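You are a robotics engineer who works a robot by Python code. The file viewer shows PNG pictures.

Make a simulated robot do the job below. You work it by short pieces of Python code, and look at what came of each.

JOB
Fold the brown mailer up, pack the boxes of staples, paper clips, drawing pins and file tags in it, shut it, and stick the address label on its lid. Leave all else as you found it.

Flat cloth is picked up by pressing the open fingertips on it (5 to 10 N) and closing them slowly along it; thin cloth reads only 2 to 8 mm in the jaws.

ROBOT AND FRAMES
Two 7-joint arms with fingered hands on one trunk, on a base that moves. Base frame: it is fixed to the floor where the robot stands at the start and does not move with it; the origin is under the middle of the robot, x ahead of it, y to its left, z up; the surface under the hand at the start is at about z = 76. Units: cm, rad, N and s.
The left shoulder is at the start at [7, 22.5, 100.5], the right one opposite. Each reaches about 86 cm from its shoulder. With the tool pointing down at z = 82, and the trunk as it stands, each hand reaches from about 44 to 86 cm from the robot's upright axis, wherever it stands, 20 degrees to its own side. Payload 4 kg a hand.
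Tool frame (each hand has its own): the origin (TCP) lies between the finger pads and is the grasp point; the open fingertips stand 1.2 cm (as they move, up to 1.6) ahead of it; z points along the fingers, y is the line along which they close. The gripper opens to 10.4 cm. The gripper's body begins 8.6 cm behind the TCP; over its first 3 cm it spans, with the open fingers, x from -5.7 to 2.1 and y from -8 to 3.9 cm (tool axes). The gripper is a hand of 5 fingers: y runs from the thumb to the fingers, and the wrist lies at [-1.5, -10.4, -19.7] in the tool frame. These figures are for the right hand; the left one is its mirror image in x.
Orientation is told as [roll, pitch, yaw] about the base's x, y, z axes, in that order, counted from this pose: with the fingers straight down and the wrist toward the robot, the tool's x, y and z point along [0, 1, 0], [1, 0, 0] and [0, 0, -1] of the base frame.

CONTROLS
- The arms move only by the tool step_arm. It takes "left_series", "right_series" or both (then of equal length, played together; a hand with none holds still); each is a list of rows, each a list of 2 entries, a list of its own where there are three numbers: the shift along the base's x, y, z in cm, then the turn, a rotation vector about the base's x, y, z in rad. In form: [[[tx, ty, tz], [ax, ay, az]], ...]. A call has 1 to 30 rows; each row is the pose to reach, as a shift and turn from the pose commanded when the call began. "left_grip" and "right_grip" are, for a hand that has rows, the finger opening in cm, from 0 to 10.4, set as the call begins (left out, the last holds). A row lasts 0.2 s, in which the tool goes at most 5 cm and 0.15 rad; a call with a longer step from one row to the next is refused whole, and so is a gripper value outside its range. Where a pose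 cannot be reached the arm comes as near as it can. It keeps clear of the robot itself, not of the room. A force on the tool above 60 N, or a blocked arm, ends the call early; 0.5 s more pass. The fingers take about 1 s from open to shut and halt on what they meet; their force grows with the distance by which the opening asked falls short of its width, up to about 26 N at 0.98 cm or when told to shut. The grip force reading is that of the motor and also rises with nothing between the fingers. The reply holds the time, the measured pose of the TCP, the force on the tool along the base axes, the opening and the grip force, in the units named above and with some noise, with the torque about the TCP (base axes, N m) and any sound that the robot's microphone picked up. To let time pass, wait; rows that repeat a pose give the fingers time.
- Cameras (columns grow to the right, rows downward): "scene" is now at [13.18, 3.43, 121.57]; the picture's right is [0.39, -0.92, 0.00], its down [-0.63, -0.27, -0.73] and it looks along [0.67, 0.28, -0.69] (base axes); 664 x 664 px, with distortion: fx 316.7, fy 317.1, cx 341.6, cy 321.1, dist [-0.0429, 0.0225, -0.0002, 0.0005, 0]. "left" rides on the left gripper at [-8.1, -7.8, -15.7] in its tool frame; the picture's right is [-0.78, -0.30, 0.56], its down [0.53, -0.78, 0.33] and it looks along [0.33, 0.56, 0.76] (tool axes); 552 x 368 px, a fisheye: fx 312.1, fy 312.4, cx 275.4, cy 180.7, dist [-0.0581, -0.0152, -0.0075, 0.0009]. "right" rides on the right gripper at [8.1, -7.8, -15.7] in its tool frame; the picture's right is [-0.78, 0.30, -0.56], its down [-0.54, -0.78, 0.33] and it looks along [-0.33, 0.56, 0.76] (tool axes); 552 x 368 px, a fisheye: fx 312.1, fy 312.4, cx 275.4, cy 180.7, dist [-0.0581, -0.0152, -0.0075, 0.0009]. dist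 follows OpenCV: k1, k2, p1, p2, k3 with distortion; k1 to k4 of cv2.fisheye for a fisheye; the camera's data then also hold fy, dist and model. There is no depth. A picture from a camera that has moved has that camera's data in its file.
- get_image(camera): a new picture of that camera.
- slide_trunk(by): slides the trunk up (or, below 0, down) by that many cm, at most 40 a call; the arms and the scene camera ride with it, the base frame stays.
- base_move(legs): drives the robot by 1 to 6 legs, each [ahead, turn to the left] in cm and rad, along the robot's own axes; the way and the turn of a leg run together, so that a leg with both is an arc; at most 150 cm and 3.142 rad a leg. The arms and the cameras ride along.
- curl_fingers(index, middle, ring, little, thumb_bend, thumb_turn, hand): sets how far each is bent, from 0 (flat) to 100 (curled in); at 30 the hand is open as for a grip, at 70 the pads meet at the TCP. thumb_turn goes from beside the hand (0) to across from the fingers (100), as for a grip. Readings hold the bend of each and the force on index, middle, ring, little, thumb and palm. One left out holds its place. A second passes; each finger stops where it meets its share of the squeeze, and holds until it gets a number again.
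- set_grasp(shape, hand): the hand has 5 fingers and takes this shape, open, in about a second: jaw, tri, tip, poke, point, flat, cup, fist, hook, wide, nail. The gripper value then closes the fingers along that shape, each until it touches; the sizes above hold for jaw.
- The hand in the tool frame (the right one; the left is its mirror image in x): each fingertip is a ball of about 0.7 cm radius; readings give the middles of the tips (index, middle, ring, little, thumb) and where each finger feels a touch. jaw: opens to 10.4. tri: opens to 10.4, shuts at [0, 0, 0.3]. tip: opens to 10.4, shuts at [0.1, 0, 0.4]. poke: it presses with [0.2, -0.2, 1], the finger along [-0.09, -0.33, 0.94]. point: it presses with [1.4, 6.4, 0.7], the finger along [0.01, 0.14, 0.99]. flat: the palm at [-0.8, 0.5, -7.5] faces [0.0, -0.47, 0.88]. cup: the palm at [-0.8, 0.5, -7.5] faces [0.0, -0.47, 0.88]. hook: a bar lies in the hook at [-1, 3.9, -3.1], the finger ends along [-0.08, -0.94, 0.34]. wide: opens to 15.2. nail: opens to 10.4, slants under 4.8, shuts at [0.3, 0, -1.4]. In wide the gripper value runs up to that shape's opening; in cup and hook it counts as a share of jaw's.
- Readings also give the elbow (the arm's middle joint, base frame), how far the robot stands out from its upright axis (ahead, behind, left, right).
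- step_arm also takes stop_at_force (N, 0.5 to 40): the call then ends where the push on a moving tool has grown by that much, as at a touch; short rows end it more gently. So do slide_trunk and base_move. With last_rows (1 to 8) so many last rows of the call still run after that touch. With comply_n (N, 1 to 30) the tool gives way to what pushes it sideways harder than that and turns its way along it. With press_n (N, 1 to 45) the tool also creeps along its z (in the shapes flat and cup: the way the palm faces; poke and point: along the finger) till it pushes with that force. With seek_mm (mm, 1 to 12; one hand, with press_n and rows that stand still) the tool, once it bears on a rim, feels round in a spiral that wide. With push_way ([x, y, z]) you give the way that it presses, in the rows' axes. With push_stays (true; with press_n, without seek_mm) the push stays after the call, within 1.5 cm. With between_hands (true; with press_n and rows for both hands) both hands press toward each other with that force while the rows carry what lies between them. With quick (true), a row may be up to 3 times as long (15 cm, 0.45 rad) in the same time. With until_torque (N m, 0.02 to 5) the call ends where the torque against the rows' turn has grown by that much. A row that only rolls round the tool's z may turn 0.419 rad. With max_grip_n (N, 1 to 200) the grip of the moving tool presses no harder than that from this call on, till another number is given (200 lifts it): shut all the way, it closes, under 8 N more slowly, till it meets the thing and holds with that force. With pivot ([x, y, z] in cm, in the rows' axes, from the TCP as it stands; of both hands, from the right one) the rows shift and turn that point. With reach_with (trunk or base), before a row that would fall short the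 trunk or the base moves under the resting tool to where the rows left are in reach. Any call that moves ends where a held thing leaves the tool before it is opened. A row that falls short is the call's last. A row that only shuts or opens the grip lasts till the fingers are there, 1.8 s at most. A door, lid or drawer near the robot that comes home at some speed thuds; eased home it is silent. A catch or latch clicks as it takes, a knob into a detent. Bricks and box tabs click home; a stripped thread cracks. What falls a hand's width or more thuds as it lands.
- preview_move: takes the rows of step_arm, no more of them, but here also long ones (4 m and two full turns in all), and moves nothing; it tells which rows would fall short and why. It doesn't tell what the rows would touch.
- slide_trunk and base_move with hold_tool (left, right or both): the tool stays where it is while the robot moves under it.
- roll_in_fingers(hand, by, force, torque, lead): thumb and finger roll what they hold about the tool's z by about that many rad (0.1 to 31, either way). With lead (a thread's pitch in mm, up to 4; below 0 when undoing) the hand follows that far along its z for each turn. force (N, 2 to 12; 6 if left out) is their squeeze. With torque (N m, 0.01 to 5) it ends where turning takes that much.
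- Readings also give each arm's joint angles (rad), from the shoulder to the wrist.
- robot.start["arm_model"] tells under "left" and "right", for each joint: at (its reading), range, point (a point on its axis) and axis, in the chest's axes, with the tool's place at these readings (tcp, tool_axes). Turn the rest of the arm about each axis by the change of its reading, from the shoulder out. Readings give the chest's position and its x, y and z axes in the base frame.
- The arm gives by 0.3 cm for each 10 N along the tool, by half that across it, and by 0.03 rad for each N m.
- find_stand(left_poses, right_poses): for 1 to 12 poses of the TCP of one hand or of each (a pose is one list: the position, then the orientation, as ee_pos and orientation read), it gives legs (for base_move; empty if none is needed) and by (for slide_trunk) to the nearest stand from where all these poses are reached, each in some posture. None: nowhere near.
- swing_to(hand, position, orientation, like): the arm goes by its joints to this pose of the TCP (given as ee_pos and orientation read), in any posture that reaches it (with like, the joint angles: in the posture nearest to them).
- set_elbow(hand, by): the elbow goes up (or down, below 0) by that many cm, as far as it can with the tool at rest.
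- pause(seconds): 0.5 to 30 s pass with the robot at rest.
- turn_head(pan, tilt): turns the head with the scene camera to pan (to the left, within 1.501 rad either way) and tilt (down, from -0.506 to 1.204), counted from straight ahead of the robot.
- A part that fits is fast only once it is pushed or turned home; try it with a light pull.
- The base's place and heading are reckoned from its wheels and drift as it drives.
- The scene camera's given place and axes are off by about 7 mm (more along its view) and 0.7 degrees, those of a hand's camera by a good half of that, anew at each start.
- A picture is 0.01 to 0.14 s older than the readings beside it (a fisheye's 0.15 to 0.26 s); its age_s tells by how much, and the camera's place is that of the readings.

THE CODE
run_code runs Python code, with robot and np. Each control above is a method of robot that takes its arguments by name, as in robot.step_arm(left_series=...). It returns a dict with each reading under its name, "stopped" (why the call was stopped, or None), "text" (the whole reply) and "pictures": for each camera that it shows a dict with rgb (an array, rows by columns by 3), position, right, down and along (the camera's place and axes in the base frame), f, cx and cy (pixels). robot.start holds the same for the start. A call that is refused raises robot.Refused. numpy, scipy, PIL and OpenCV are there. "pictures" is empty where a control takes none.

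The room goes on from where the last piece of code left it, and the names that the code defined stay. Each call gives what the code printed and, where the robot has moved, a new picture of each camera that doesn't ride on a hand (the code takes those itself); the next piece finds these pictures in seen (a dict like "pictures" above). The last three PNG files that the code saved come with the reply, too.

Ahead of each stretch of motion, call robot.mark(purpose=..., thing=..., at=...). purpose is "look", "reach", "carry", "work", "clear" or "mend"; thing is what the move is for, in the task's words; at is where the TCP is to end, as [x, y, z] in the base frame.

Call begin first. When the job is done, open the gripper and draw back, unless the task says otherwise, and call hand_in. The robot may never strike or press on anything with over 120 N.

Request:
begin()

```text
The code runs in /workdir/runs/start0.
time_s: 0.0
left_ee_pos: [44.6, 27.58, 102.93]
left_orientation: [0.0, 0.0, 0.0]
left_ft_force: [-0.1, -0.3, 0.0]
left_wrist_torque: [0.0, 0.0, 0.0]
left_width: 10.36
left_grip_force: 0.0
left_shape: jaw
left_bend: [30.0, 30.0, 30.0, 30.0, 30.0, 97.0]
left_finger forces: [0.0, 0.1, 0.0, 0.0, 0.1, 0.0]
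left_fingertips: [[-0.61, 5.72, 0.34], [1.02, 5.83, 0.4], [2.72, 6.07, -0.01], [4.29, 5.75, -1.97], [0.06, -5.9, 0.21]]
left_joint angles: [1.485, 0.986, -0.623, 2.086, 1.367, -2.011, 0.869]
left_elbow: [26.01, 49.59, 100.44]
right_ee_pos: [47.58, -9.29, 92.7]
right_orientation: [0.0, 0.001, 0.0]
right_ft_force: [0.6, 0.6, 0.0]
right_wrist_torque: [0.0, -0.02, 0.02]
right_width: 10.37
right_grip_force: 0.0
right_shape: jaw
right_bend: [30.0, 30.0, 30.0, 30.0, 30.0, 97.0]
right_finger forces: [0.1, 0.1, 0.1, 0.1, 0.1, 0.0]
right_fingertips: [[0.61, 5.81, 0.32], [-1.07, 5.88, 0.44], [-2.81, 5.86, -0.01], [-4.27, 5.61, -1.9], [-0.03, -5.89, 0.25]]
right_joint angles: [1.388, 0.515, -0.946, 2.129, 0.998, -2.011, 1.251]
right_elbow: [36.53, -37.54, 96.69]
trunk travel left (down, up): [-50.0, 44.0]
robot x, y, heading: [-0.01, 0.28, -0.004]
stands out: [55.3, 27.0, 57.4, 44.9]
chest position: [-0.03, 0.0, 100.56]
chest axes: [[1.0, 0.0, -0.0002], [0.0, 1.0, -0.0001], [0.0002, 0.0001, 1.0]]
head pan, tilt: [0.396, 0.757]
at 0 s; pictures: scene
```

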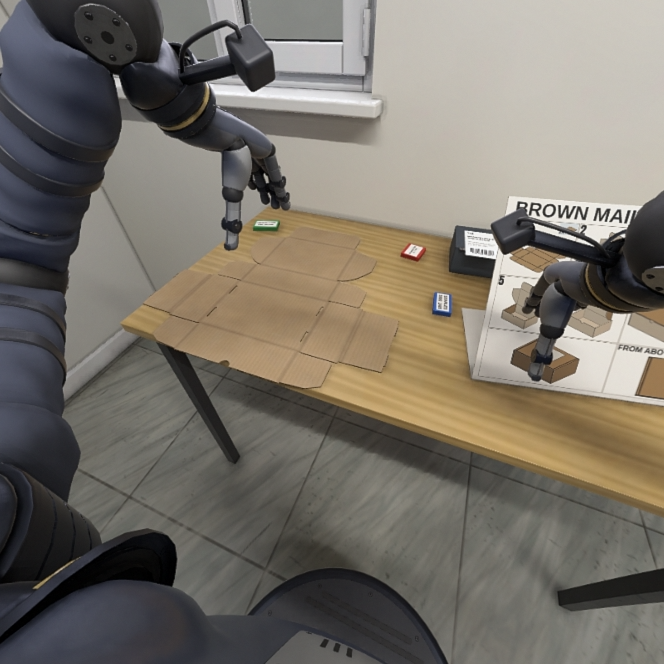

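```python
from PIL import Image
import cv2
def save(p,name,scale=1):
    im=Image.fromarray(p['rgb'])
    if scale!=1: im=im.resize((int(im.width*scale),int(im.height*scale)),Image.LANCZOS)
    im.save(name)
def pic(cam):
    r=robot.get_image(camera=cam)
    return r['pictures'][cam]
S=pic('scene');L=pic('left');R=pic('right')
print({k:v for k,v in S.items() if k!='rgb'})
print({k:v for k,v in L.items() if k!='rgb'})
print({k:v for k,v in R.items() if k!='rgb'})
save(S,'s.png',2);save(L,'l.png',2);save(R,'r.png',2)
print(robot.start.keys()); print(robot.start['arm_model'])
```

```text
{'position': array([ 13.18,   3.43, 121.57]), 'right': array([ 0.3867, -0.9222,  0.    ]), 'down': array([-0.6336, -0.2657, -0.7266]), 'along': array([ 0.6701,  0.2809, -0.6871]), 'f': 316.7, 'cx': 341.6, 'cy': 321.1, 'fy': 317.1, 'dist': array([-0.0429,  0.0225, -0.0002,  0.0005,  0.    ]), 'model': 'radial', 'age_s': 0.017}
{'position': array([ 36.97,  19.49, 118.48]), 'right': array([-0.2972, -0.7755, -0.5569]), 'down': array([-0.7759,  0.5361, -0.3325]), 'along': array([ 0.5565,  0.3332, -0.7611]), 'f': 312.1, 'cx': 275.4, 'cy': 180.7, 'fy': 312.4, 'dist': array([-0.0581, -0.0152, -0.0075,  0.0009]), 'model': 'fisheye', 'age_s': 0.183}
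{'position': array([ 39.93,  -1.25, 108.25]), 'right': array([ 0.2969, -0.7755,  0.5571]), 'down': array([-0.7766, -0.5356, -0.3318]), 'along': array([ 0.5557, -0.3341, -0.7613]), 'f': 312.1, 'cx': 275.4, 'cy': 180.7, 'fy': 312.4, 'dist': array([-0.0581, -0.0152, -0.0075,  0.0009]), 'model': 'fisheye', 'age_s': 0.183}
dict_keys(['stopped', 'text', 'time_s', 'left_ee_pos', 'left_orientation', 'left_ft_force', 'left_wrist_torque', 'left_width', 'left_grip_force', 'left_shape', 'left_bend', 'left_finger forces', 'left_fingertips', 'left_joint angles', 'left_elbow', 'right_ee_pos', 'right_orientation', 'right_ft_force', 'right_wrist_torque', 'right_width', 'right_grip_force', 'right_shape', 'right_bend', 'right_finger forces', 'right_fingertips', 'right_joint angles', 'right_elbow', 'trunk travel left (down, up)', 'robot x, y, heading', 'stands out', 'chest position', 'chest axes', 'head pan, tilt', 'pictures', 'arm_model'])
{'left': {'at': [1.48528, 0.98559, -0.62291, 2.08619, 1.36712, -2.0101, 0.869], 'range': [[-1.15192, 2.96706], [-0.40143, 2.56563], [-2.56563, 2.56563], [0.03491, 2.51327], [-2.86234, 2.86234], [-2.00713, 2.00713], [-3.00197, 3.00197]], 'point': [[6.98, 15.49, 0.01], [6.98, 22.49, 0.01], [12.43, 30.74, -0.46], [26.25, 49.36, -0.01], [29.85, 43.63, 7.53], [34.28, 29.06, 22.1], [37.59, 29.06, 17.7]], 'axis': [[0.0, -1.0, -0.0001], [0.0852, -0.0001, 0.9964], [-0.5504, -0.8336, 0.047], [0.6249, -0.4486, -0.639], [-0.2106, 0.6913, -0.6912], [-0.6099, -0.6455, -0.4598], [-0.6019, -0.0001, 0.7986]], 'slides': [False, False, False, False, False, False, False], 'tcp': [44.73, 27.56, 2.37], 'tool_axes': [[0.0, 1.0, 0.0001], [1.0, 0.0, 0.0001], [0.0001, 0.0001, -1.0]]}, 'right': {'at': [1.38771, 0.51574, -0.94579, 2.12965, 0.99833, -2.0101, 1.25175], 'range': [[-1.15192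, 2.96706], [-0.40143, 2.56563], [-2.56563, 2.56563], [0.03491, 2.51327], [-2.86234, 2.86234], [-2.00713, 2.00713], [-3.00197, 3.00197]], 'point': [[6.98, -15.51, 0.01], [6.98, -22.51, 0.01], [15.45, -27.39, -1.56], [36.21, -37.37, -4.21], [37.9, -28.93, 1.11], [37.27, -10.81, 11.87], [40.58, -10.81, 7.47]], 'axis': [[0.0, -1.0, -0.0001], [-0.1819, 0.0001, -0.9833], [0.8554, -0.4931, -0.1583], [-0.1362, -0.5091, 0.8499], [-0.0299, 0.8596, 0.5101], [0.7585, -0.3128, 0.5716], [0.6019, 0.0001, -0.7986]], 'slides': [False, False, False, False, False, False, False], 'tcp': [47.71, -9.31, -7.86], 'tool_axes': [[-0.0008, 1.0, -0.0004], [1.0, 0.0008, 0.0001], [0.0001, -0.0004, -1.0]]}}
at 0 s; pictures: s.png, l.png, r.png
```

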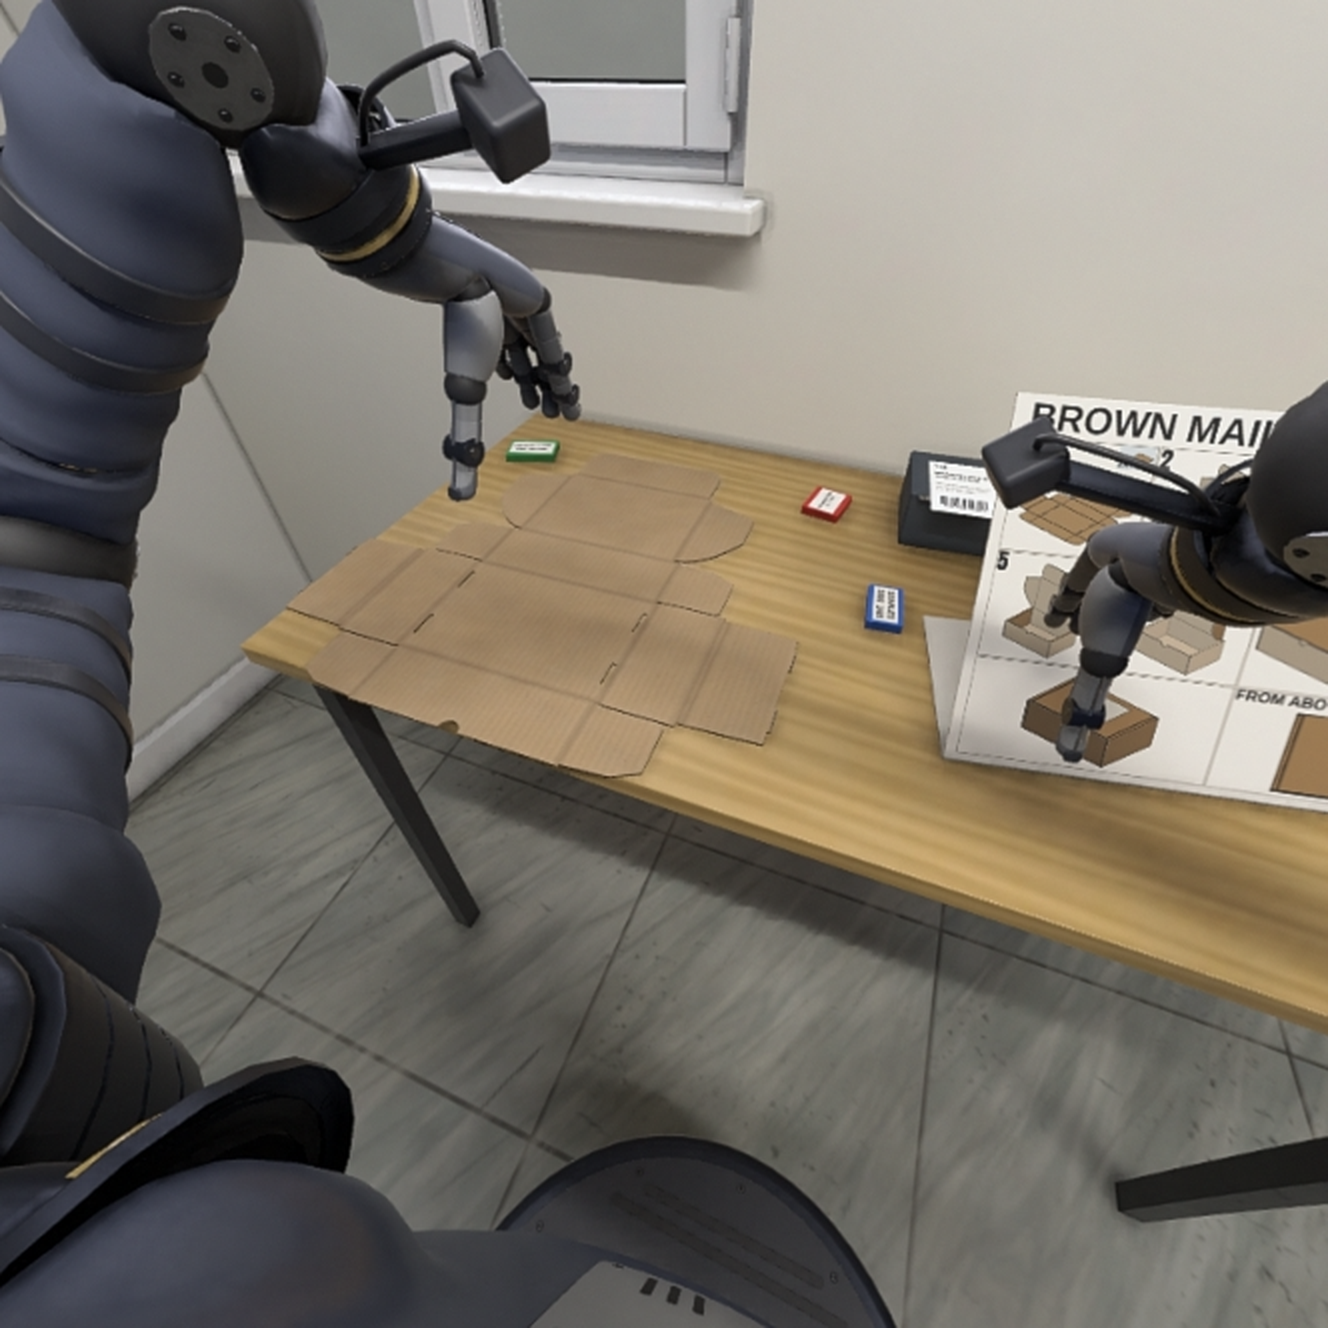

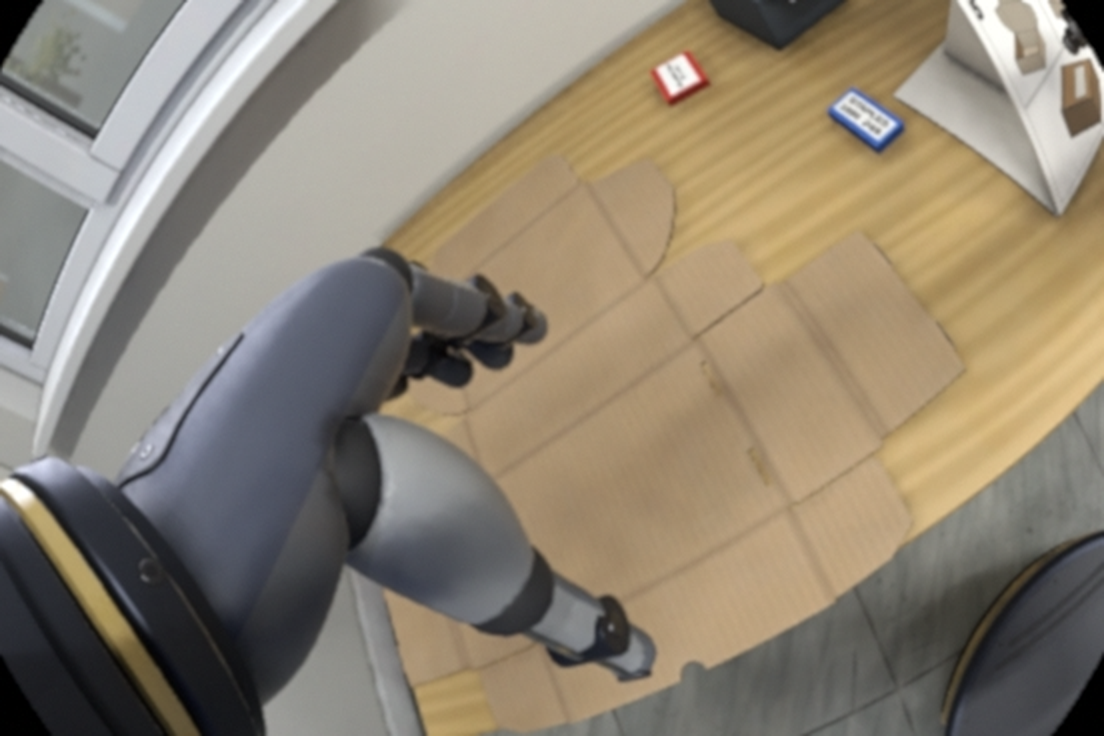

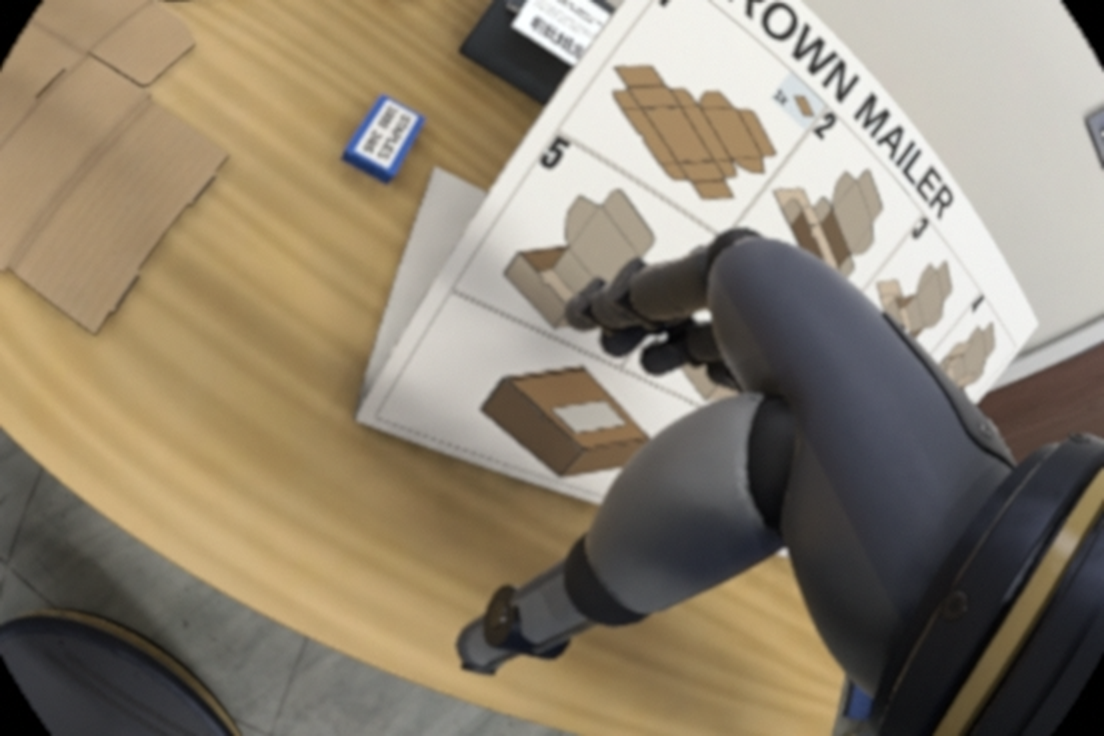

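```python
from scipy.spatial.transform import Rotation as Rot
def K(p): return np.array([[p['f'],0,p['cx']],[0,p['fy'],p['cy']],[0,0,1.]])
def Rm(p): return np.array([p['right'],p['down'],p['along']],float)
def proj(p,X):
    X=np.asarray(X,float); sh=X.shape[:-1]
    c=(X.reshape(-1,3)-p['position'])@Rm(p).T
    x=c[:,0]/c[:,2]; y=c[:,1]/c[:,2]; d=p['dist']
    if p['model']=='fisheye':
        r=np.hypot(c[:,0],c[:,1])+1e-9; th=np.arctan2(r,c[:,2])
        td=th*(1+d[0]*th**2+d[1]*th**4+d[2]*th**6+d[3]*th**8)
        u=td*c[:,0]/r; v=td*c[:,1]/r
        bad=th>1.35
    else:
        r2=x*x+y*y; k=1+d[0]*r2+d[1]*r2*r2+d[4]*r2**3
        u=x*k+2*d[2]*x*y+d[3]*(r2+2*x*x); v=y*k+d[2]*(r2+2*y*y)+2*d[3]*x*y
        bad=c[:,2]<=0.01
    uv=np.stack([u*p['f']+p['cx'],v*p['fy']+p['cy']],-1); uv[bad]=-1e4
    return uv.reshape(sh+(2,))
def ray(p,uv):
    uv=np.asarray(uv,float).reshape(-1,1,2)
    if p['model']=='fisheye': n=cv2.fisheye.undistortPoints(uv,K(p),np.array(p['dist'],float))
    else: n=cv2.undistortPoints(uv,K(p),np.array(p['dist'],float))
    n=n.reshape(-1,2); d=np.c_[n,np.ones(len(n))]@Rm(p)
    return d/np.linalg.norm(d,axis=1,keepdims=True)
def onz(p,uv,z):
    d=ray(p,uv); t=(z-p['position'][2])/d[:,2]
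    return p['position']+d*t[:,None]
def tri(obs):
    A=np.zeros((3,3));b=np.zeros(3)
    for p,uv in obs:
        d=ray(p,uv)[0]; M=np.eye(3)-np.outer(d,d); A+=M; b+=M@p['position']
    X=np.linalg.solve(A,b)
    return X,[np.linalg.norm(np.cross(X-p['position'],ray(p,uv)[0])) for p,uv in obs]
from PIL import ImageDraw
def top(p,z,x0,x1,y0,y1,ppc=12,name=None,grid=5):
    # picture: up=+x, right=-y
    xs=x1-(np.arange(int((x1-x0)*ppc))+.5)/ppc; ys=y1-(np.arange(int((y1-y0)*ppc))+.5)/ppc
    XX,YY=np.meshgrid(xs,ys,indexing='ij')
    uv=proj(p,np.stack([XX,YY,np.full_like(XX,z)],-1)).astype(np.float32)
    im=Image.fromarray(cv2.remap(p['rgb'],uv[...,0],uv[...,1],cv2.INTER_CUBIC))
    d=ImageDraw.Draw(im,'RGBA')
    if grid:
        for x in np.arange(np.ceil(x0/grid)*grid,x1,grid):
            d.line([(0,(x1-x)*ppc),(im.width,(x1-x)*ppc)],fill=(0,255,255,70)); d.text((2,(x1-x)*ppc),'%g'%x,fill=(255,255,0,255))
        for y in np.arange(np.ceil(y0/grid)*grid,y1,grid):
            d.line([((y1-y)*ppc,0),((y1-y)*ppc,im.height)],fill=(0,255,255,70)); d.text(((y1-y)*ppc+2,2),'%g'%y,fill=(255,255,0,255))
    if name: im.save(name)
    return im
def crop(p,x0,y0,x1,y1,s,name):
    im=Image.fromarray(p['rgb'][y0:y1,x0:x1]).resize((int((x1-x0)*s),int((y1-y0)*s)),Image.BICUBIC); im.save(name)
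top(S,76,30,105,-30,80,12,'s.png'); top(L,76,30,105,-30,80,12,'l.png')
crop(R,170,0,530,280,3.5,'r.png')
S0,L0,R0=S,L,R
```

```text
at 0 s; pictures: s.png, l.png, r.png
```

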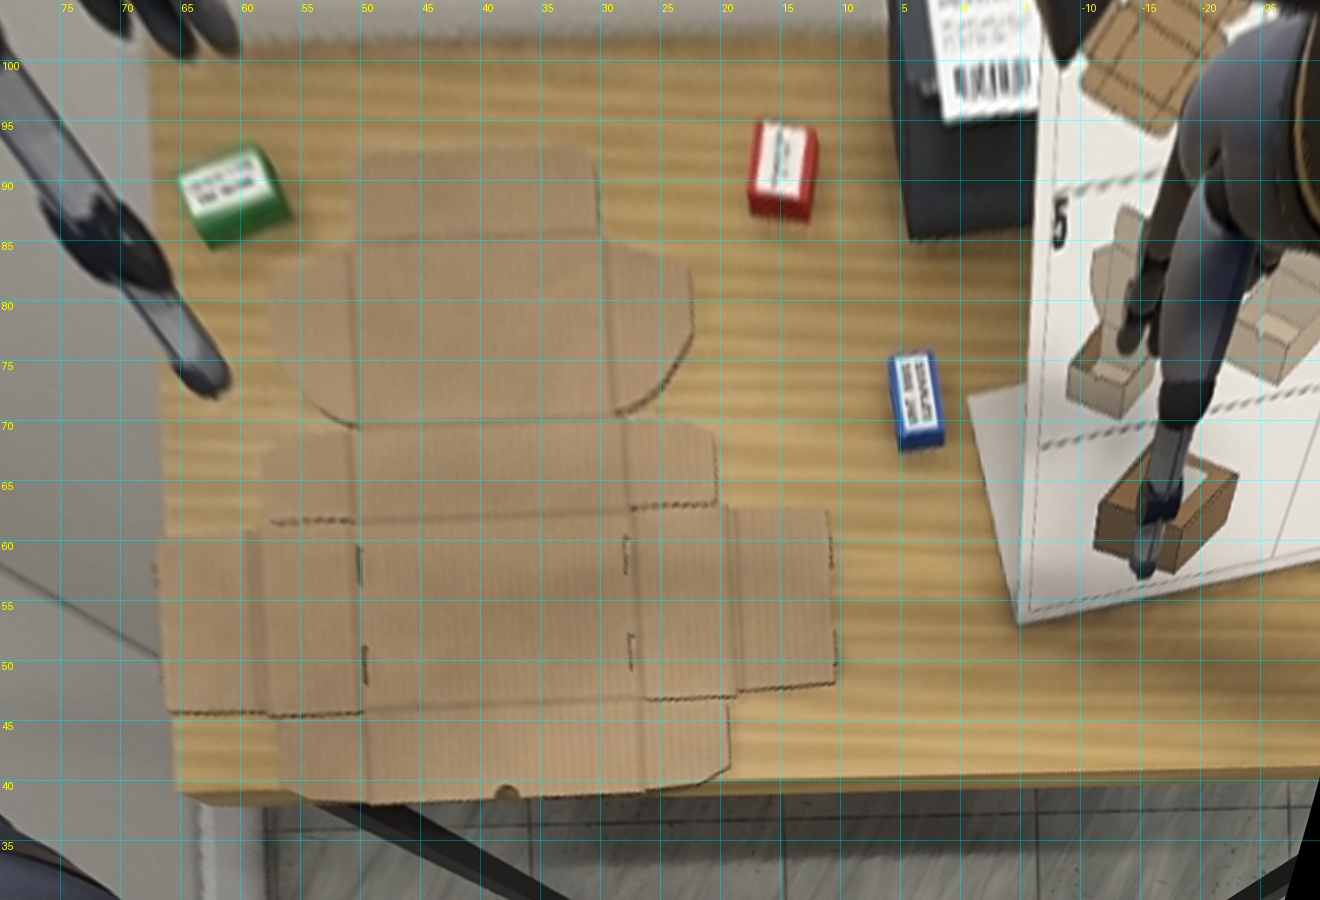

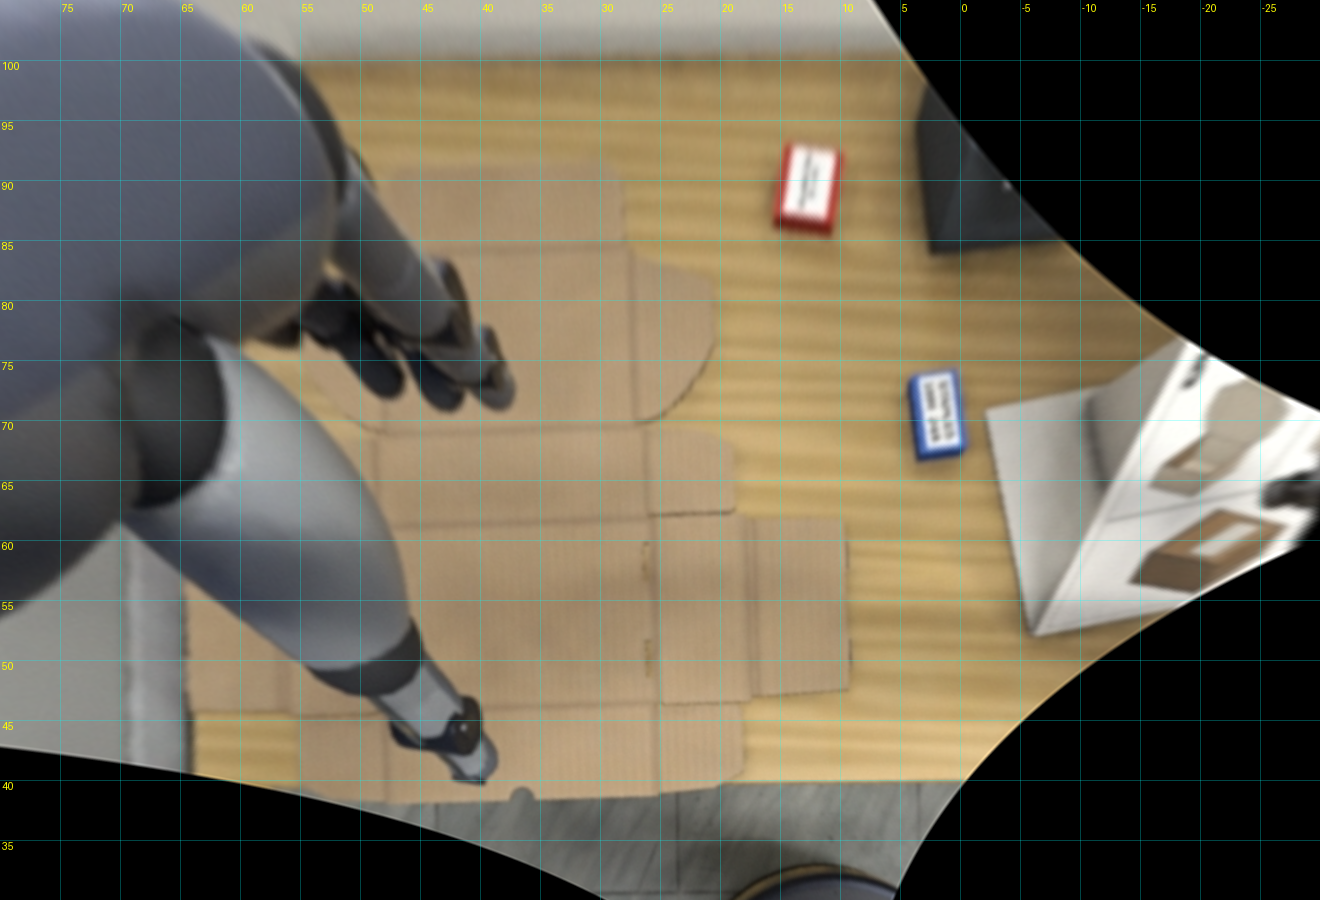

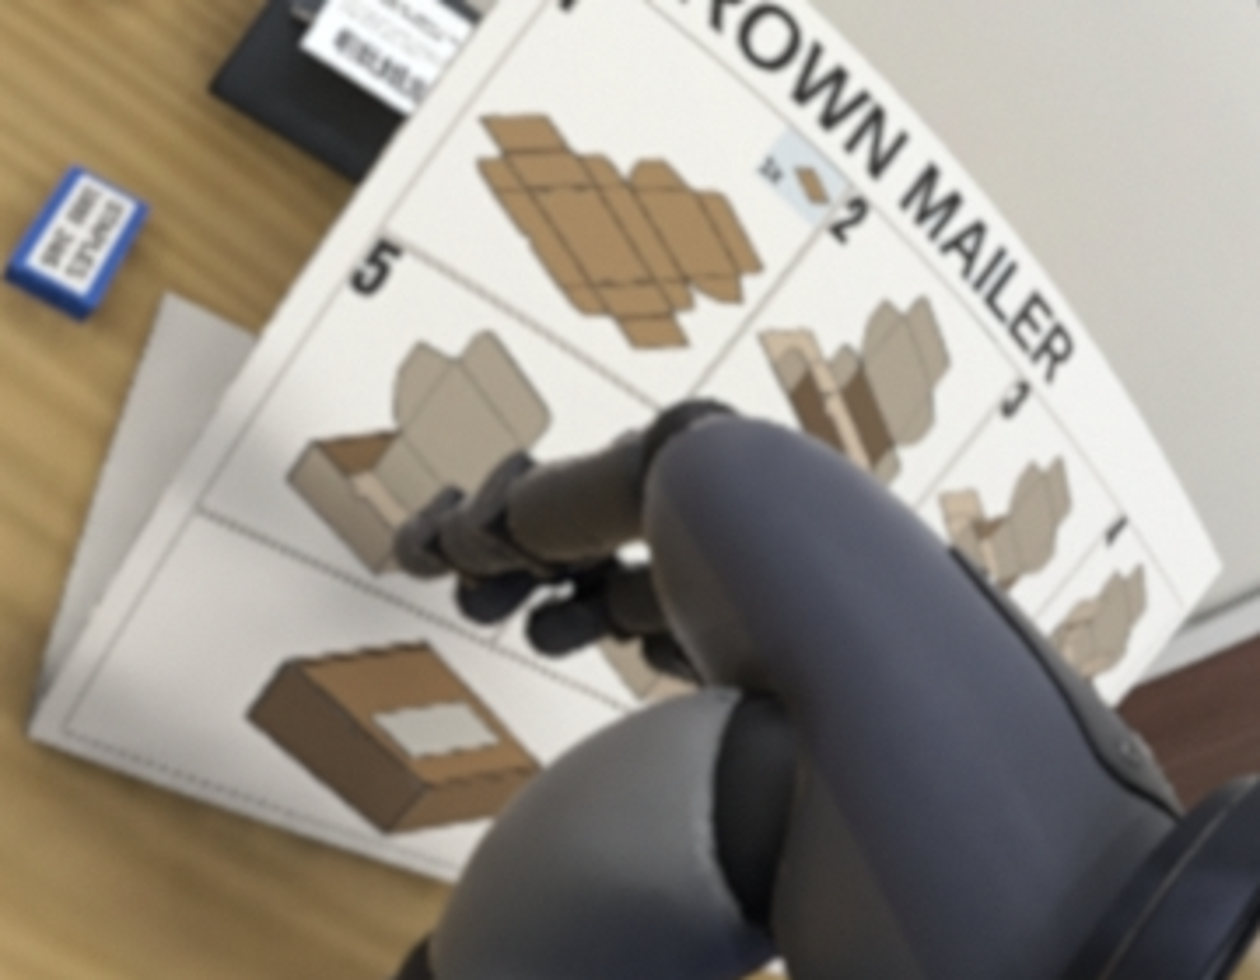

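```python
robot.mark(purpose='look',thing='instruction card and the right part of the table',at=[47.6,-9.3,92.7])
r=robot.turn_head(pan=-0.55,tilt=0.65)
S=pic('scene'); save(S,'s.png',2); S1=S
print({k:v for k,v in S.items() if k!='rgb'})
```

```text
{'position': array([ 12.98,  -4.86, 122.55]), 'right': array([-5.221e-01, -8.529e-01,  1.000e-04]), 'down': array([-0.5162,  0.3159, -0.796 ]), 'along': array([ 0.6789, -0.4157, -0.6052]), 'f': 316.7, 'cx': 341.6, 'cy': 321.1, 'fy': 317.1, 'dist': array([-0.0429,  0.0225, -0.0002,  0.0005,  0.    ]), 'model': 'radial', 'age_s': 0.044}
at 2 s; pictures: scene, s.png
```

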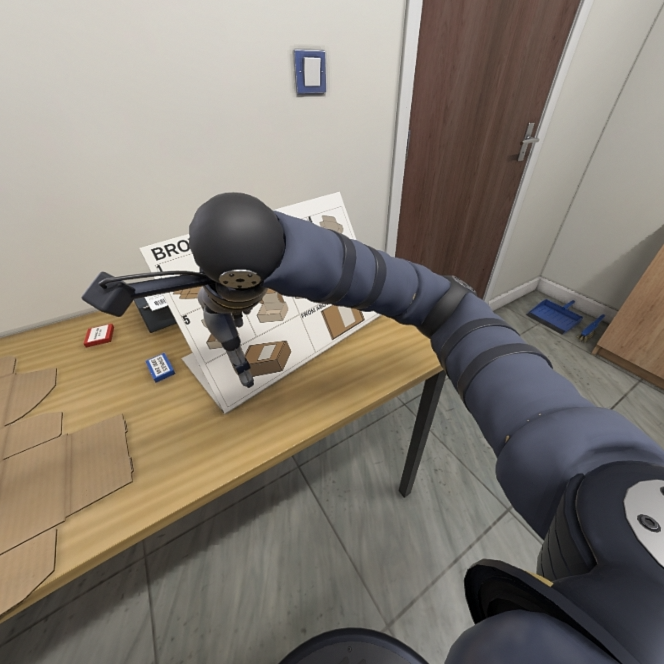

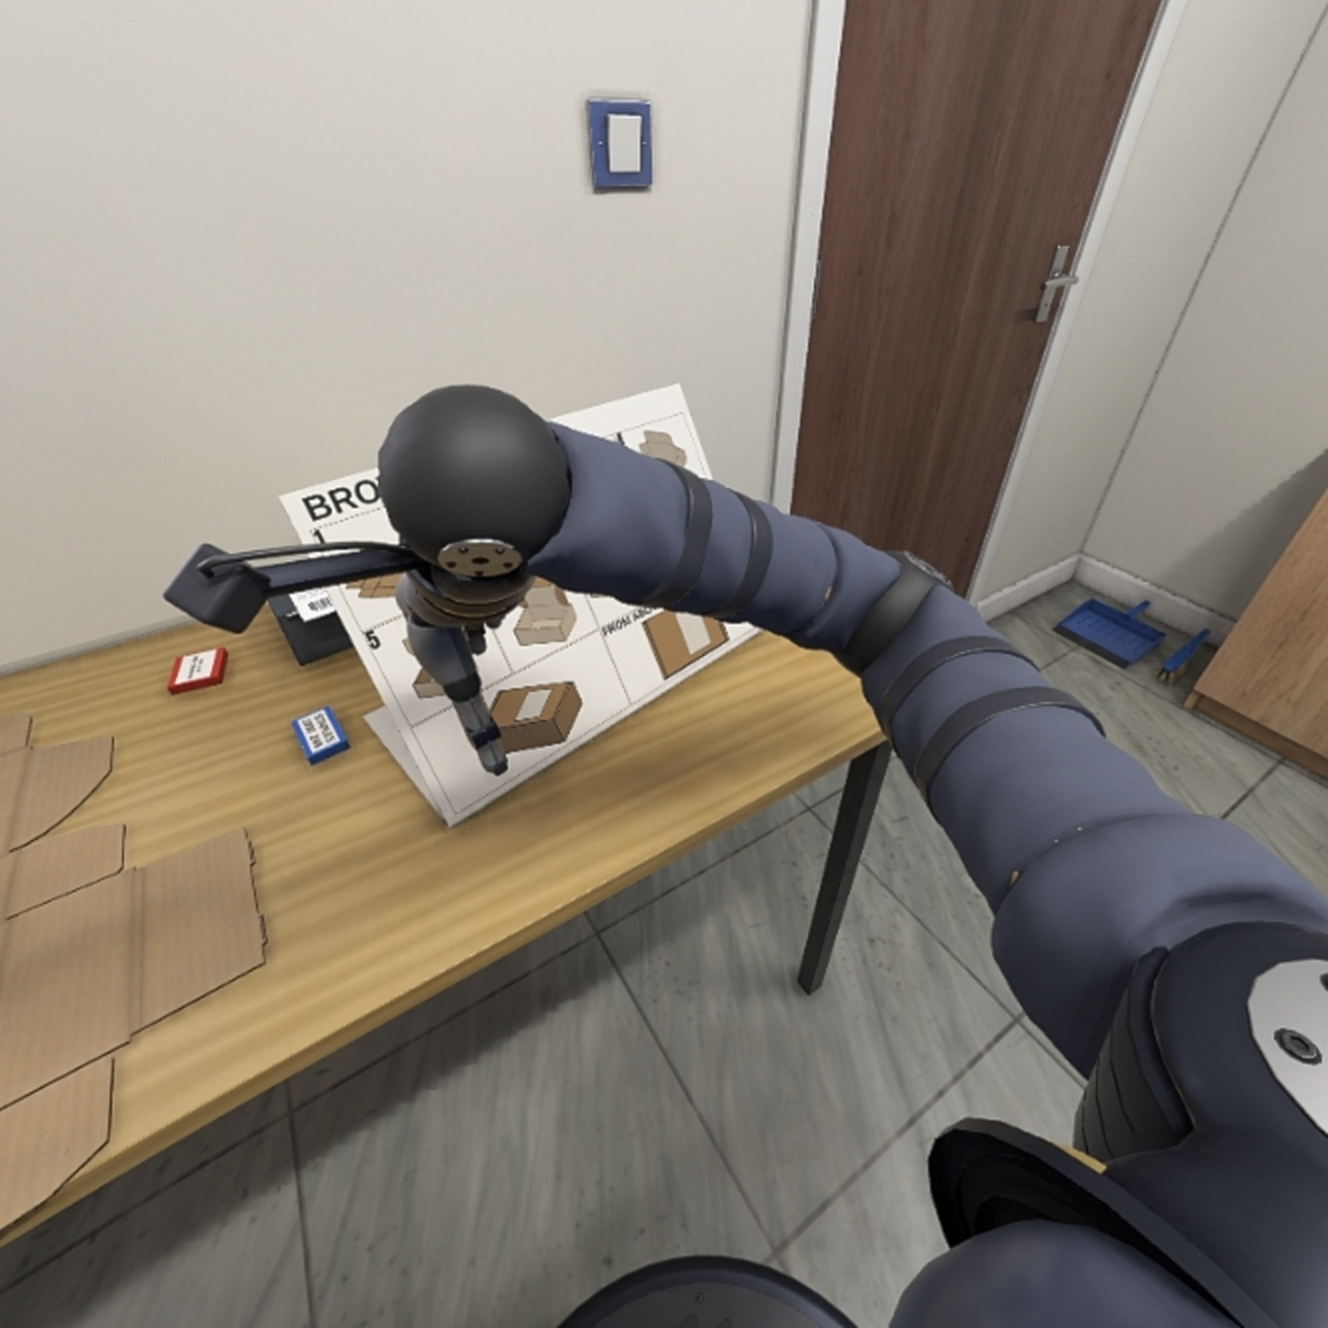

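```python
R0m=np.array([[0,1,0],[1,0,0],[0,0,-1.]]).T
def o2R(o): return Rot.from_euler('xyz',o).as_matrix()@R0m
def R2o(Rr): return Rot.from_matrix(Rr@R0m.T).as_euler('xyz')
ST=dict(robot.start); ST.update({k:v for k,v in r.items()})
print(r['text'])
def room(p,uv,z=0): return np.round(onz(p,uv,z),1)
print('floor corner',room(S0,[(137,343),(66,402),(234,460),(560,600)]))
print('right',room(S1,[(540,290),(405,495),(598,357),(487,310)]))
print('table',room(S1,[(441,368),(0,615),(225,413),(378,318)],76))
rows=[[[-4,-34,-3],[0,-0.9,0.3]]]
print(robot.preview_move(right_series=rows)['text'])
```

```text
time_s: 1.6
left_ee_pos: [44.6, 27.58, 102.93]
left_orientation: [0.0, 0.0, 0.0]
left_ft_force: [-0.9, -0.3, 0.3]
left_wrist_torque: [-0.02, 0.02, -0.01]
left_width: 10.36
left_grip_force: 0.1
left_shape: jaw
left_bend: [30.0, 30.0, 30.0, 30.0, 30.0, 97.0]
left_finger forces: [0.1, 0.0, 0.0, 0.1, 0.0, 0.0]
left_fingertips: [[-0.61, 5.72, 0.34], [1.02, 5.83, 0.4], [2.72, 6.07, -0.01], [4.29, 5.75, -1.97], [0.06, -5.9, 0.21]]
left_joint angles: [1.485, 0.986, -0.623, 2.086, 1.367, -2.011, 0.869]
left_elbow: [26.01, 49.59, 100.44]
right_ee_pos: [47.58, -9.29, 92.71]
right_orientation: [0.0, 0.001, 0.0]
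right_ft_force: [-0.7, -0.4, -0.1]
right_wrist_torque: [0.01, 0.0, 0.0]
right_width: 10.37
right_grip_force: 0.0
right_shape: jaw
right_bend: [30.0, 30.0, 30.0, 30.0, 30.0, 97.0]
right_finger forces: [0.0, 0.0, 0.0, 0.1, 0.1, 0.0]
right_fingertips: [[0.61, 5.81, 0.32], [-1.07, 5.88, 0.44], [-2.81, 5.86, -0.01], [-4.27, 5.61, -1.9], [-0.03, -5.89, 0.25]]
right_joint angles: [1.388, 0.515, -0.946, 2.129, 0.998, -2.011, 1.251]
right_elbow: [36.53, -37.54, 96.69]
trunk travel left (down, up): [-50.0, 44.0]
robot x, y, heading: [-0.01, 0.28, -0.004]
stands out: [55.3, 27.0, 57.4, 44.9]
chest position: [-0.03, 0.0, 100.56]
chest axes: [[1.0, 0.0, -0.0002], [0.0, 1.0, -0.0001], [0.0002, 0.0001, 1.0]]
head pan, tilt: [-0.55, 0.649]
floor corner [[ 74.4 146.3   0. ]
 [ 35.5 146.5   0. ]
 [ 44.   61.3   0. ]
 [ 47.2 -51.4   0. ]]
right [[ 105.9 -235.1    0. ]
 [  46.5  -53.2    0. ]
 [  46.2 -195.1    0. ]
 [ 109.7 -179.3    0. ]]
table [[ 41.1 -45.9  76. ]
 [ 39.5  22.7  76. ]
 [ 53.1  -5.2  76. ]
 [ 61.6 -45.1  76. ]]
right hand would fall short: row 1 (row 1: joint 4 at its end (1 is at the shoulder); short by 20.5 cm and 0.576 rad; another posture of the arm reaches the last pose; with reach_with the robot looks for a place from which the rows are in reach)
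right fingertips at the last pose, as now bent (base frame): [[47.2, -41.2, 93.8], [47.8, -42.8, 94.1], [47.9, -44.5, 94.5], [46.7, -46.2, 95.8], [40.4, -44.8, 85.0]]
at 2 s; pictures: scene
```

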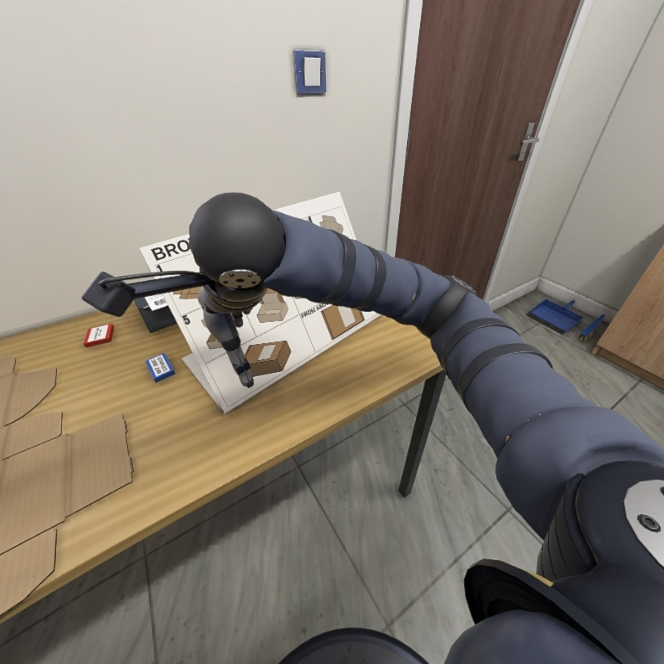

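```python
from scipy.optimize import least_squares
AM=robot.start['arm_model']
def rv(v): return Rot.from_rotvec(v).as_matrix()
def fk_chest(h,q):
    m=AM[h]; Rr=np.eye(3); t=np.zeros(3); pts=[];axs=[]
    for i in range(7):
        a=np.array(m['axis'][i]); a=a/np.linalg.norm(a); p=np.array(m['point'][i])
        pts.append(Rr@p+t); axs.append(Rr@a)
        Ri=rv(a*(q[i]-m['at'][i])); t=t+Rr@(p-Ri@p); Rr=Rr@Ri
    return Rr@np.array(m['tcp'])+t, Rr@np.array(m['tool_axes']).T, np.array(pts), np.array(axs)
def chest(st=None):
    st=st or ST
    return np.array(st['chest position']),np.array(st['chest axes']).T
def fk(h,q,ch=None):
    c,C=ch or chest(); p,Rr,pts,ax=fk_chest(h,q)
    return C@p+c,C@Rr,pts@C.T+c,ax@C.T
def ik(h,p,Rt,q0=None,ch=None,it=60):
    q=np.array(q0 if q0 is not None else ST[h+'_joint angles'],float); rg=np.array(AM[h]['range']); mid=rg.mean(1); half=(rg[:,1]-rg[:,0])/2
    for k in range(it):
        P,Rr,pts,ax=fk(h,q,ch)
        e=np.r_[(p-P)/20,Rot.from_matrix(Rt@Rr.T).as_rotvec()]
        J=np.r_[np.cross(ax,P-pts).T/20,ax.T]
        u=(q-mid)/half
        W=np.diag(np.clip(1-u**8,0.02,1))
        Jp=W@J.T@np.linalg.inv(J@W@J.T+1e-3*np.eye(6))
        dq=Jp@e+(np.eye(7)-Jp@J)@(-0.1*u**5)*(k<it-10)
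        n=np.abs(dq).max(); dq*=min(1,0.3/(n+1e-9))
        q=np.clip(q+dq,rg[:,0],rg[:,1])
    P,Rr,pts,ax=fk(h,q,ch)
    return q,np.linalg.norm(p-P),np.linalg.norm(Rot.from_matrix(Rt@Rr.T).as_rotvec()),pts
for h in ['left','right']:
    P,Rr,pts,ax=fk(h,ST[h+'_joint angles']); print(P,R2o(Rr),pts.round(1))
for rows in [[[[-8,-38,-6],[0,0,0]]],[[[-10,-45,-8],[0,0,0]]],[[[0,-40,-4],[0,-0.4,0]]],[[[-6,-40,-8],[0,-0.2,0.0]]],[[[-2,24,-7],[0,-0.3,0.6]]]]:
    print(rows,robot.preview_move(right_series=rows)['text'])
    q,e,er,pts=ik('right',np.array(ST['right_ee_pos'])+rows[0][0],rv(rows[0][1])@R0m); print(q.round(2),e,er,pts[[3,5]].round(1),proj(S1,pts[[3,5]]).round())
```

```text
[ 44.69300458  27.59433803 102.90028128] [0.00054057 0.00103817 0.00102247] [[  7.   15.5 100.6]
 [  7.   22.5 100.6]
 [ 12.4  30.7 100.1]
 [ 26.2  49.4 100.5]
 [ 29.8  43.6 108.1]
 [ 34.3  29.1 122.6]
 [ 37.6  29.1 118.2]]
[47.68430005 -9.30922933 92.69541314] [-0.0015806   0.00024362  0.00092461] [[  7.  -15.5 100.6]
 [  7.  -22.5 100.6]
 [ 15.4 -27.4  99. ]
 [ 36.2 -37.3  96.4]
 [ 37.9 -28.9 101.7]
 [ 37.3 -10.8 112.4]
 [ 40.6 -10.8 108. ]]
[[[-8, -38, -6], [0, 0, 0]]] every row is in reach
right fingertips at the last pose, as now bent (base frame): [[45.5, -46.7, 86.3], [45.6, -48.4, 86.2], [45.6, -50.1, 86.6], [45.4, -51.6, 88.5], [33.8, -47.3, 86.4]]
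[ 0.89  1.99 -0.89  2.12  1.64 -0.84  0.28] 2.6586074758753436e-14 5.862894299809568e-16 [[ -1.5 -53.3 109.1]
 [ 29.1 -48.8 106.4]] [[1855.  410.]
 [ 574.  246.]]
[[[-10, -45, -8], [0, 0, 0]]] every row is in reach
right fingertips at the last pose, as now bent (base frame): [[43.5, -53.7, 84.3], [43.6, -55.4, 84.2], [43.6, -57.1, 84.6], [43.4, -58.6, 86.5], [31.8, -54.3, 84.4]]
[-0.45  1.07  1.02  1.96  1.32 -1.54 -0.05] 2.5618982671915014e-14 1.541667483014217e-16 [[  1.6 -52.2  87.1]
 [ 27.1 -55.8 104.4]] [[790. 506.]
 [610. 254.]]
[[[0, -40, -4], [0, -0.4, 0]]] every row is in reach
right fingertips at the last pose, as now bent (base frame): [[53.2, -48.7, 90.6], [53.3, -50.4, 90.6], [53.2, -52.1, 90.9], [52.2, -53.6, 92.6], [42.4, -49.3, 86.1]]
[-0.17  1.    0.73  2.05  1.13 -1.2   0.07] 0.0 3.595760910959447e-16 [[  5.6 -51.1  84. ]
 [ 30.3 -50.8 102.8]] [[704. 488.]
 [561. 265.]]
[[[-6, -40, -8], [0, -0.2, 0.0]]] every row is in reach
right fingertips at the last pose, as now bent (base frame): [[47.5, -48.7, 85.5], [47.6, -50.4, 85.4], [47.5, -52.1, 85.8], [46.9, -53.6, 87.6], [36.0, -49.3, 83.3]]
[-0.34  0.97  0.88  2.12  1.19 -1.38  0.05] 3.332740845837229e-14 1.2814292841390824e-16 [[  2.3 -50.5  83.7]
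 [ 27.4 -50.8 102. ]] [[743. 520.]
 [580. 279.]]
[[[-2, 24, -7], [0, -0.3, 0.6]]] every row is in reach
right fingertips at the last pose, as now bent (base frame): [[50.0, 18.4, 86.9], [51.1, 17.1, 87.0], [51.9, 15.7, 87.5], [52.1, 14.2, 89.4], [41.2, 11.4, 83.8]]
[ 1.43  0.1  -1.41  1.98  0.6  -1.5   1.17] 1.0048591735576161e-14 3.668456123520939e-16 [[ 39.7 -23.8  96.1]
 [ 32.8   6.  101.8]] [[358. 331.]
 [ 60. 461.]]
at 2 s; pictures: scene
```

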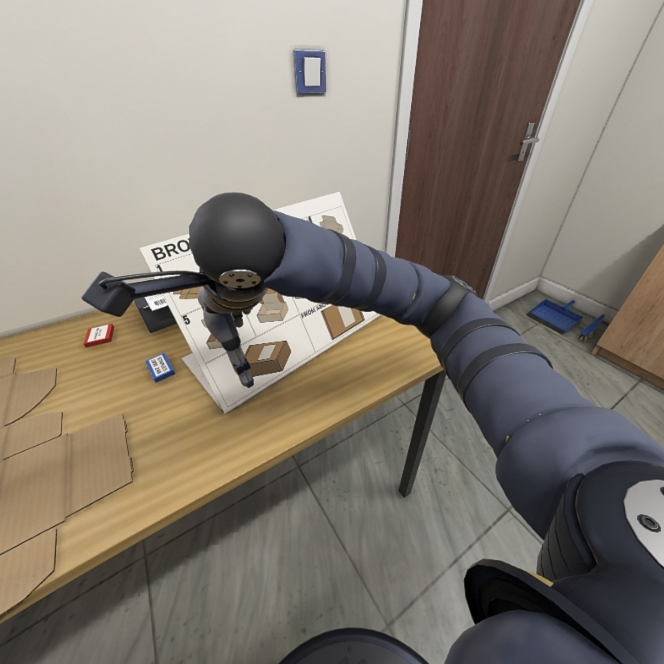

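```python
CMD={}
def upd(r):
    for k,v in r.items():
        if k not in('pictures',): ST[k]=v
    return r
def meas(h): return np.array(ST[h+'_ee_pos'],float),o2R(ST[h+'_orientation'])
def sync(h=None):
    for hh in ([h] if h else ['left','right']): CMD[hh]=meas(hh)
sync()
def brief(r,hs=('left','right')):
    s='t=%.1f stopped=%s'%(r['time_s'],r.get('stopped'))
    for h in hs:
        s+='\n %s p=%s o=%s F=%s T=%s w=%s ff=%s q=%s'%(h[0],r[h+'_ee_pos'],r[h+'_orientation'],r[h+'_ft_force'],r[h+'_wrist_torque'],r[h+'_width'],r[h+'_finger forces'],np.round(r[h+'_joint angles'],2).tolist())
    known=('time_s','left_','right_','trunk travel','robot x','stands out','chest','head pan')
    for l in r['text'].split('\n'):
        if not l.startswith(known): s+='\n ! '+l
    print(s)
def dens(p0,R0_,wps,vmax,wmax):
    # returns cumulative cost, and interpolator through waypoints
    Ps=[p0]+[np.array(w[0],float) for w in wps]; Rs=[R0_]+[w[1] for w in wps]
    cs=[max(np.linalg.norm(Ps[i+1]-Ps[i])/vmax,np.linalg.norm(Rot.from_matrix(Rs[i+1]@Rs[i].T).as_rotvec())/wmax) for i in range(len(wps))]
    return Ps,Rs,cs
def plan(L=None,R=None,v=3.5,w=0.12,hold=0):
    # L,R: lists of (pos,Rmat); if both have the same number of waypoints they are passed together
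    H={h:x for h,x in(('left',L),('right',R)) if x}
    D={h:dens(*CMD[h],x,v,w) for h,x in H.items()}
    out={}
    same=len({len(x) for x in H.values()})==1
    if same:
        ns=[max(1,int(np.ceil(max(D[h][2][i] for h in H)-1e-6))) for i in range(len(next(iter(H.values()))))]
        NS={h:ns for h in H}
    else:
        NS={h:[max(1,int(np.ceil(c-1e-6))) for c in D[h][2]] for h in H}
        N=max(sum(n) for n in NS.values())
        for h in H:
            while sum(NS[h])<N:
                i=int(np.argmax(np.array(D[h][2])/np.array(NS[h]))); NS[h][i]+=1
    for h in H:
        Ps,Rs,_=D[h]; o=[]
        for i,n in enumerate(NS[h]):
            dv=Rot.from_matrix(Rs[i+1]@Rs[i].T).as_rotvec()
            for k in range(1,n+1): o.append((Ps[i]+(Ps[i+1]-Ps[i])*k/n,rv(dv*k/n)@Rs[i]))
        out[h]=o+[o[-1]]*hold
    return out
def torows(h,poses):
    p0,R0_=CMD[h]
    return [[np.round(p-p0,3).tolist(),np.round(Rot.from_matrix(Rr@R0_.T).as_rotvec(),4).tolist()] for p,Rr in poses]
def run(P,quiet=False,lg=None,rg=None,**kw):
    n=len(next(iter(P.values()))); nch=int(np.ceil(n/30)); sz=int(np.ceil(n/nch))
    for i in range(0,n,sz):
        a=dict(kw)
        for h in P: a[h+'_series']=torows(h,P[h][i:i+sz])
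        if lg is not None and i==0: a['left_grip']=lg
        if rg is not None and i==0: a['right_grip']=rg
        r=upd(robot.step_arm(**a))
        for h in P:
            CMD[h]=P[h][i:i+sz][-1]
            if r['stopped'] or 'press_n' in kw or 'comply_n' in kw or np.linalg.norm(meas(h)[0]-CMD[h][0])>1.2: sync(h)
        if r['stopped']: break
    if not quiet: brief(r,list(P))
    return r
def go(L=None,R=None,v=3.5,w=0.12,hold=0,**kw): return run(plan(L,R,v,w,hold),**kw)
def prev(L=None,R=None,v=5,w=0.15):
    P=plan(L,R,v,w); a={}
    for h in P:
        idx=np.unique(np.linspace(0,len(P[h])-1,min(30,len(P[h]))).round().astype(int))
        a[h+'_series']=torows(h,[P[h][i] for i in idx])
    t=robot.preview_move(**a)['text']; print(t); return t
tgt=[([43,-25,92],o2R([0,-0.15,0.15])),([46,-44,91],o2R([0,-0.4,0.45]))]
t=prev(R=tgt)
if 'every row' in t:
    robot.mark(purpose='look',thing='instruction card',at=[46,-44,91])
    go(R=tgt)
    S=pic('scene');R=pic('right');S2,R2=S,R
    crop(S,130,180,400,420,5,'s.png'); save(R,'r.png',2.5)
```

```text
every row is in reach
right fingertips at the last pose, as now bent (base frame): [[50.8, -41.1, 92.9], [51.7, -42.6, 92.9], [52.3, -44.2, 93.2], [52.1, -45.9, 94.9], [41.3, -46.3, 88.4]]
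t=4.4 stopped=None
 r p=[46.18, -43.86, 91.0] o=[-0.002, -0.404, 0.453] F=[-0.4, 0.2, 0.3] T=[0.03, 0.02, -0.01] w=10.35 ff=[0.0, 0.1, 0.0, 0.0, 0.0, 0.0] q=[1.26, 1.85, -1.18, 1.96, 2.16, -0.65, -0.56]
 ! right joints allow a turn about the tool's z of: [0.349, -2.793]
at 4 s; pictures: scene, s.png, r.png
```

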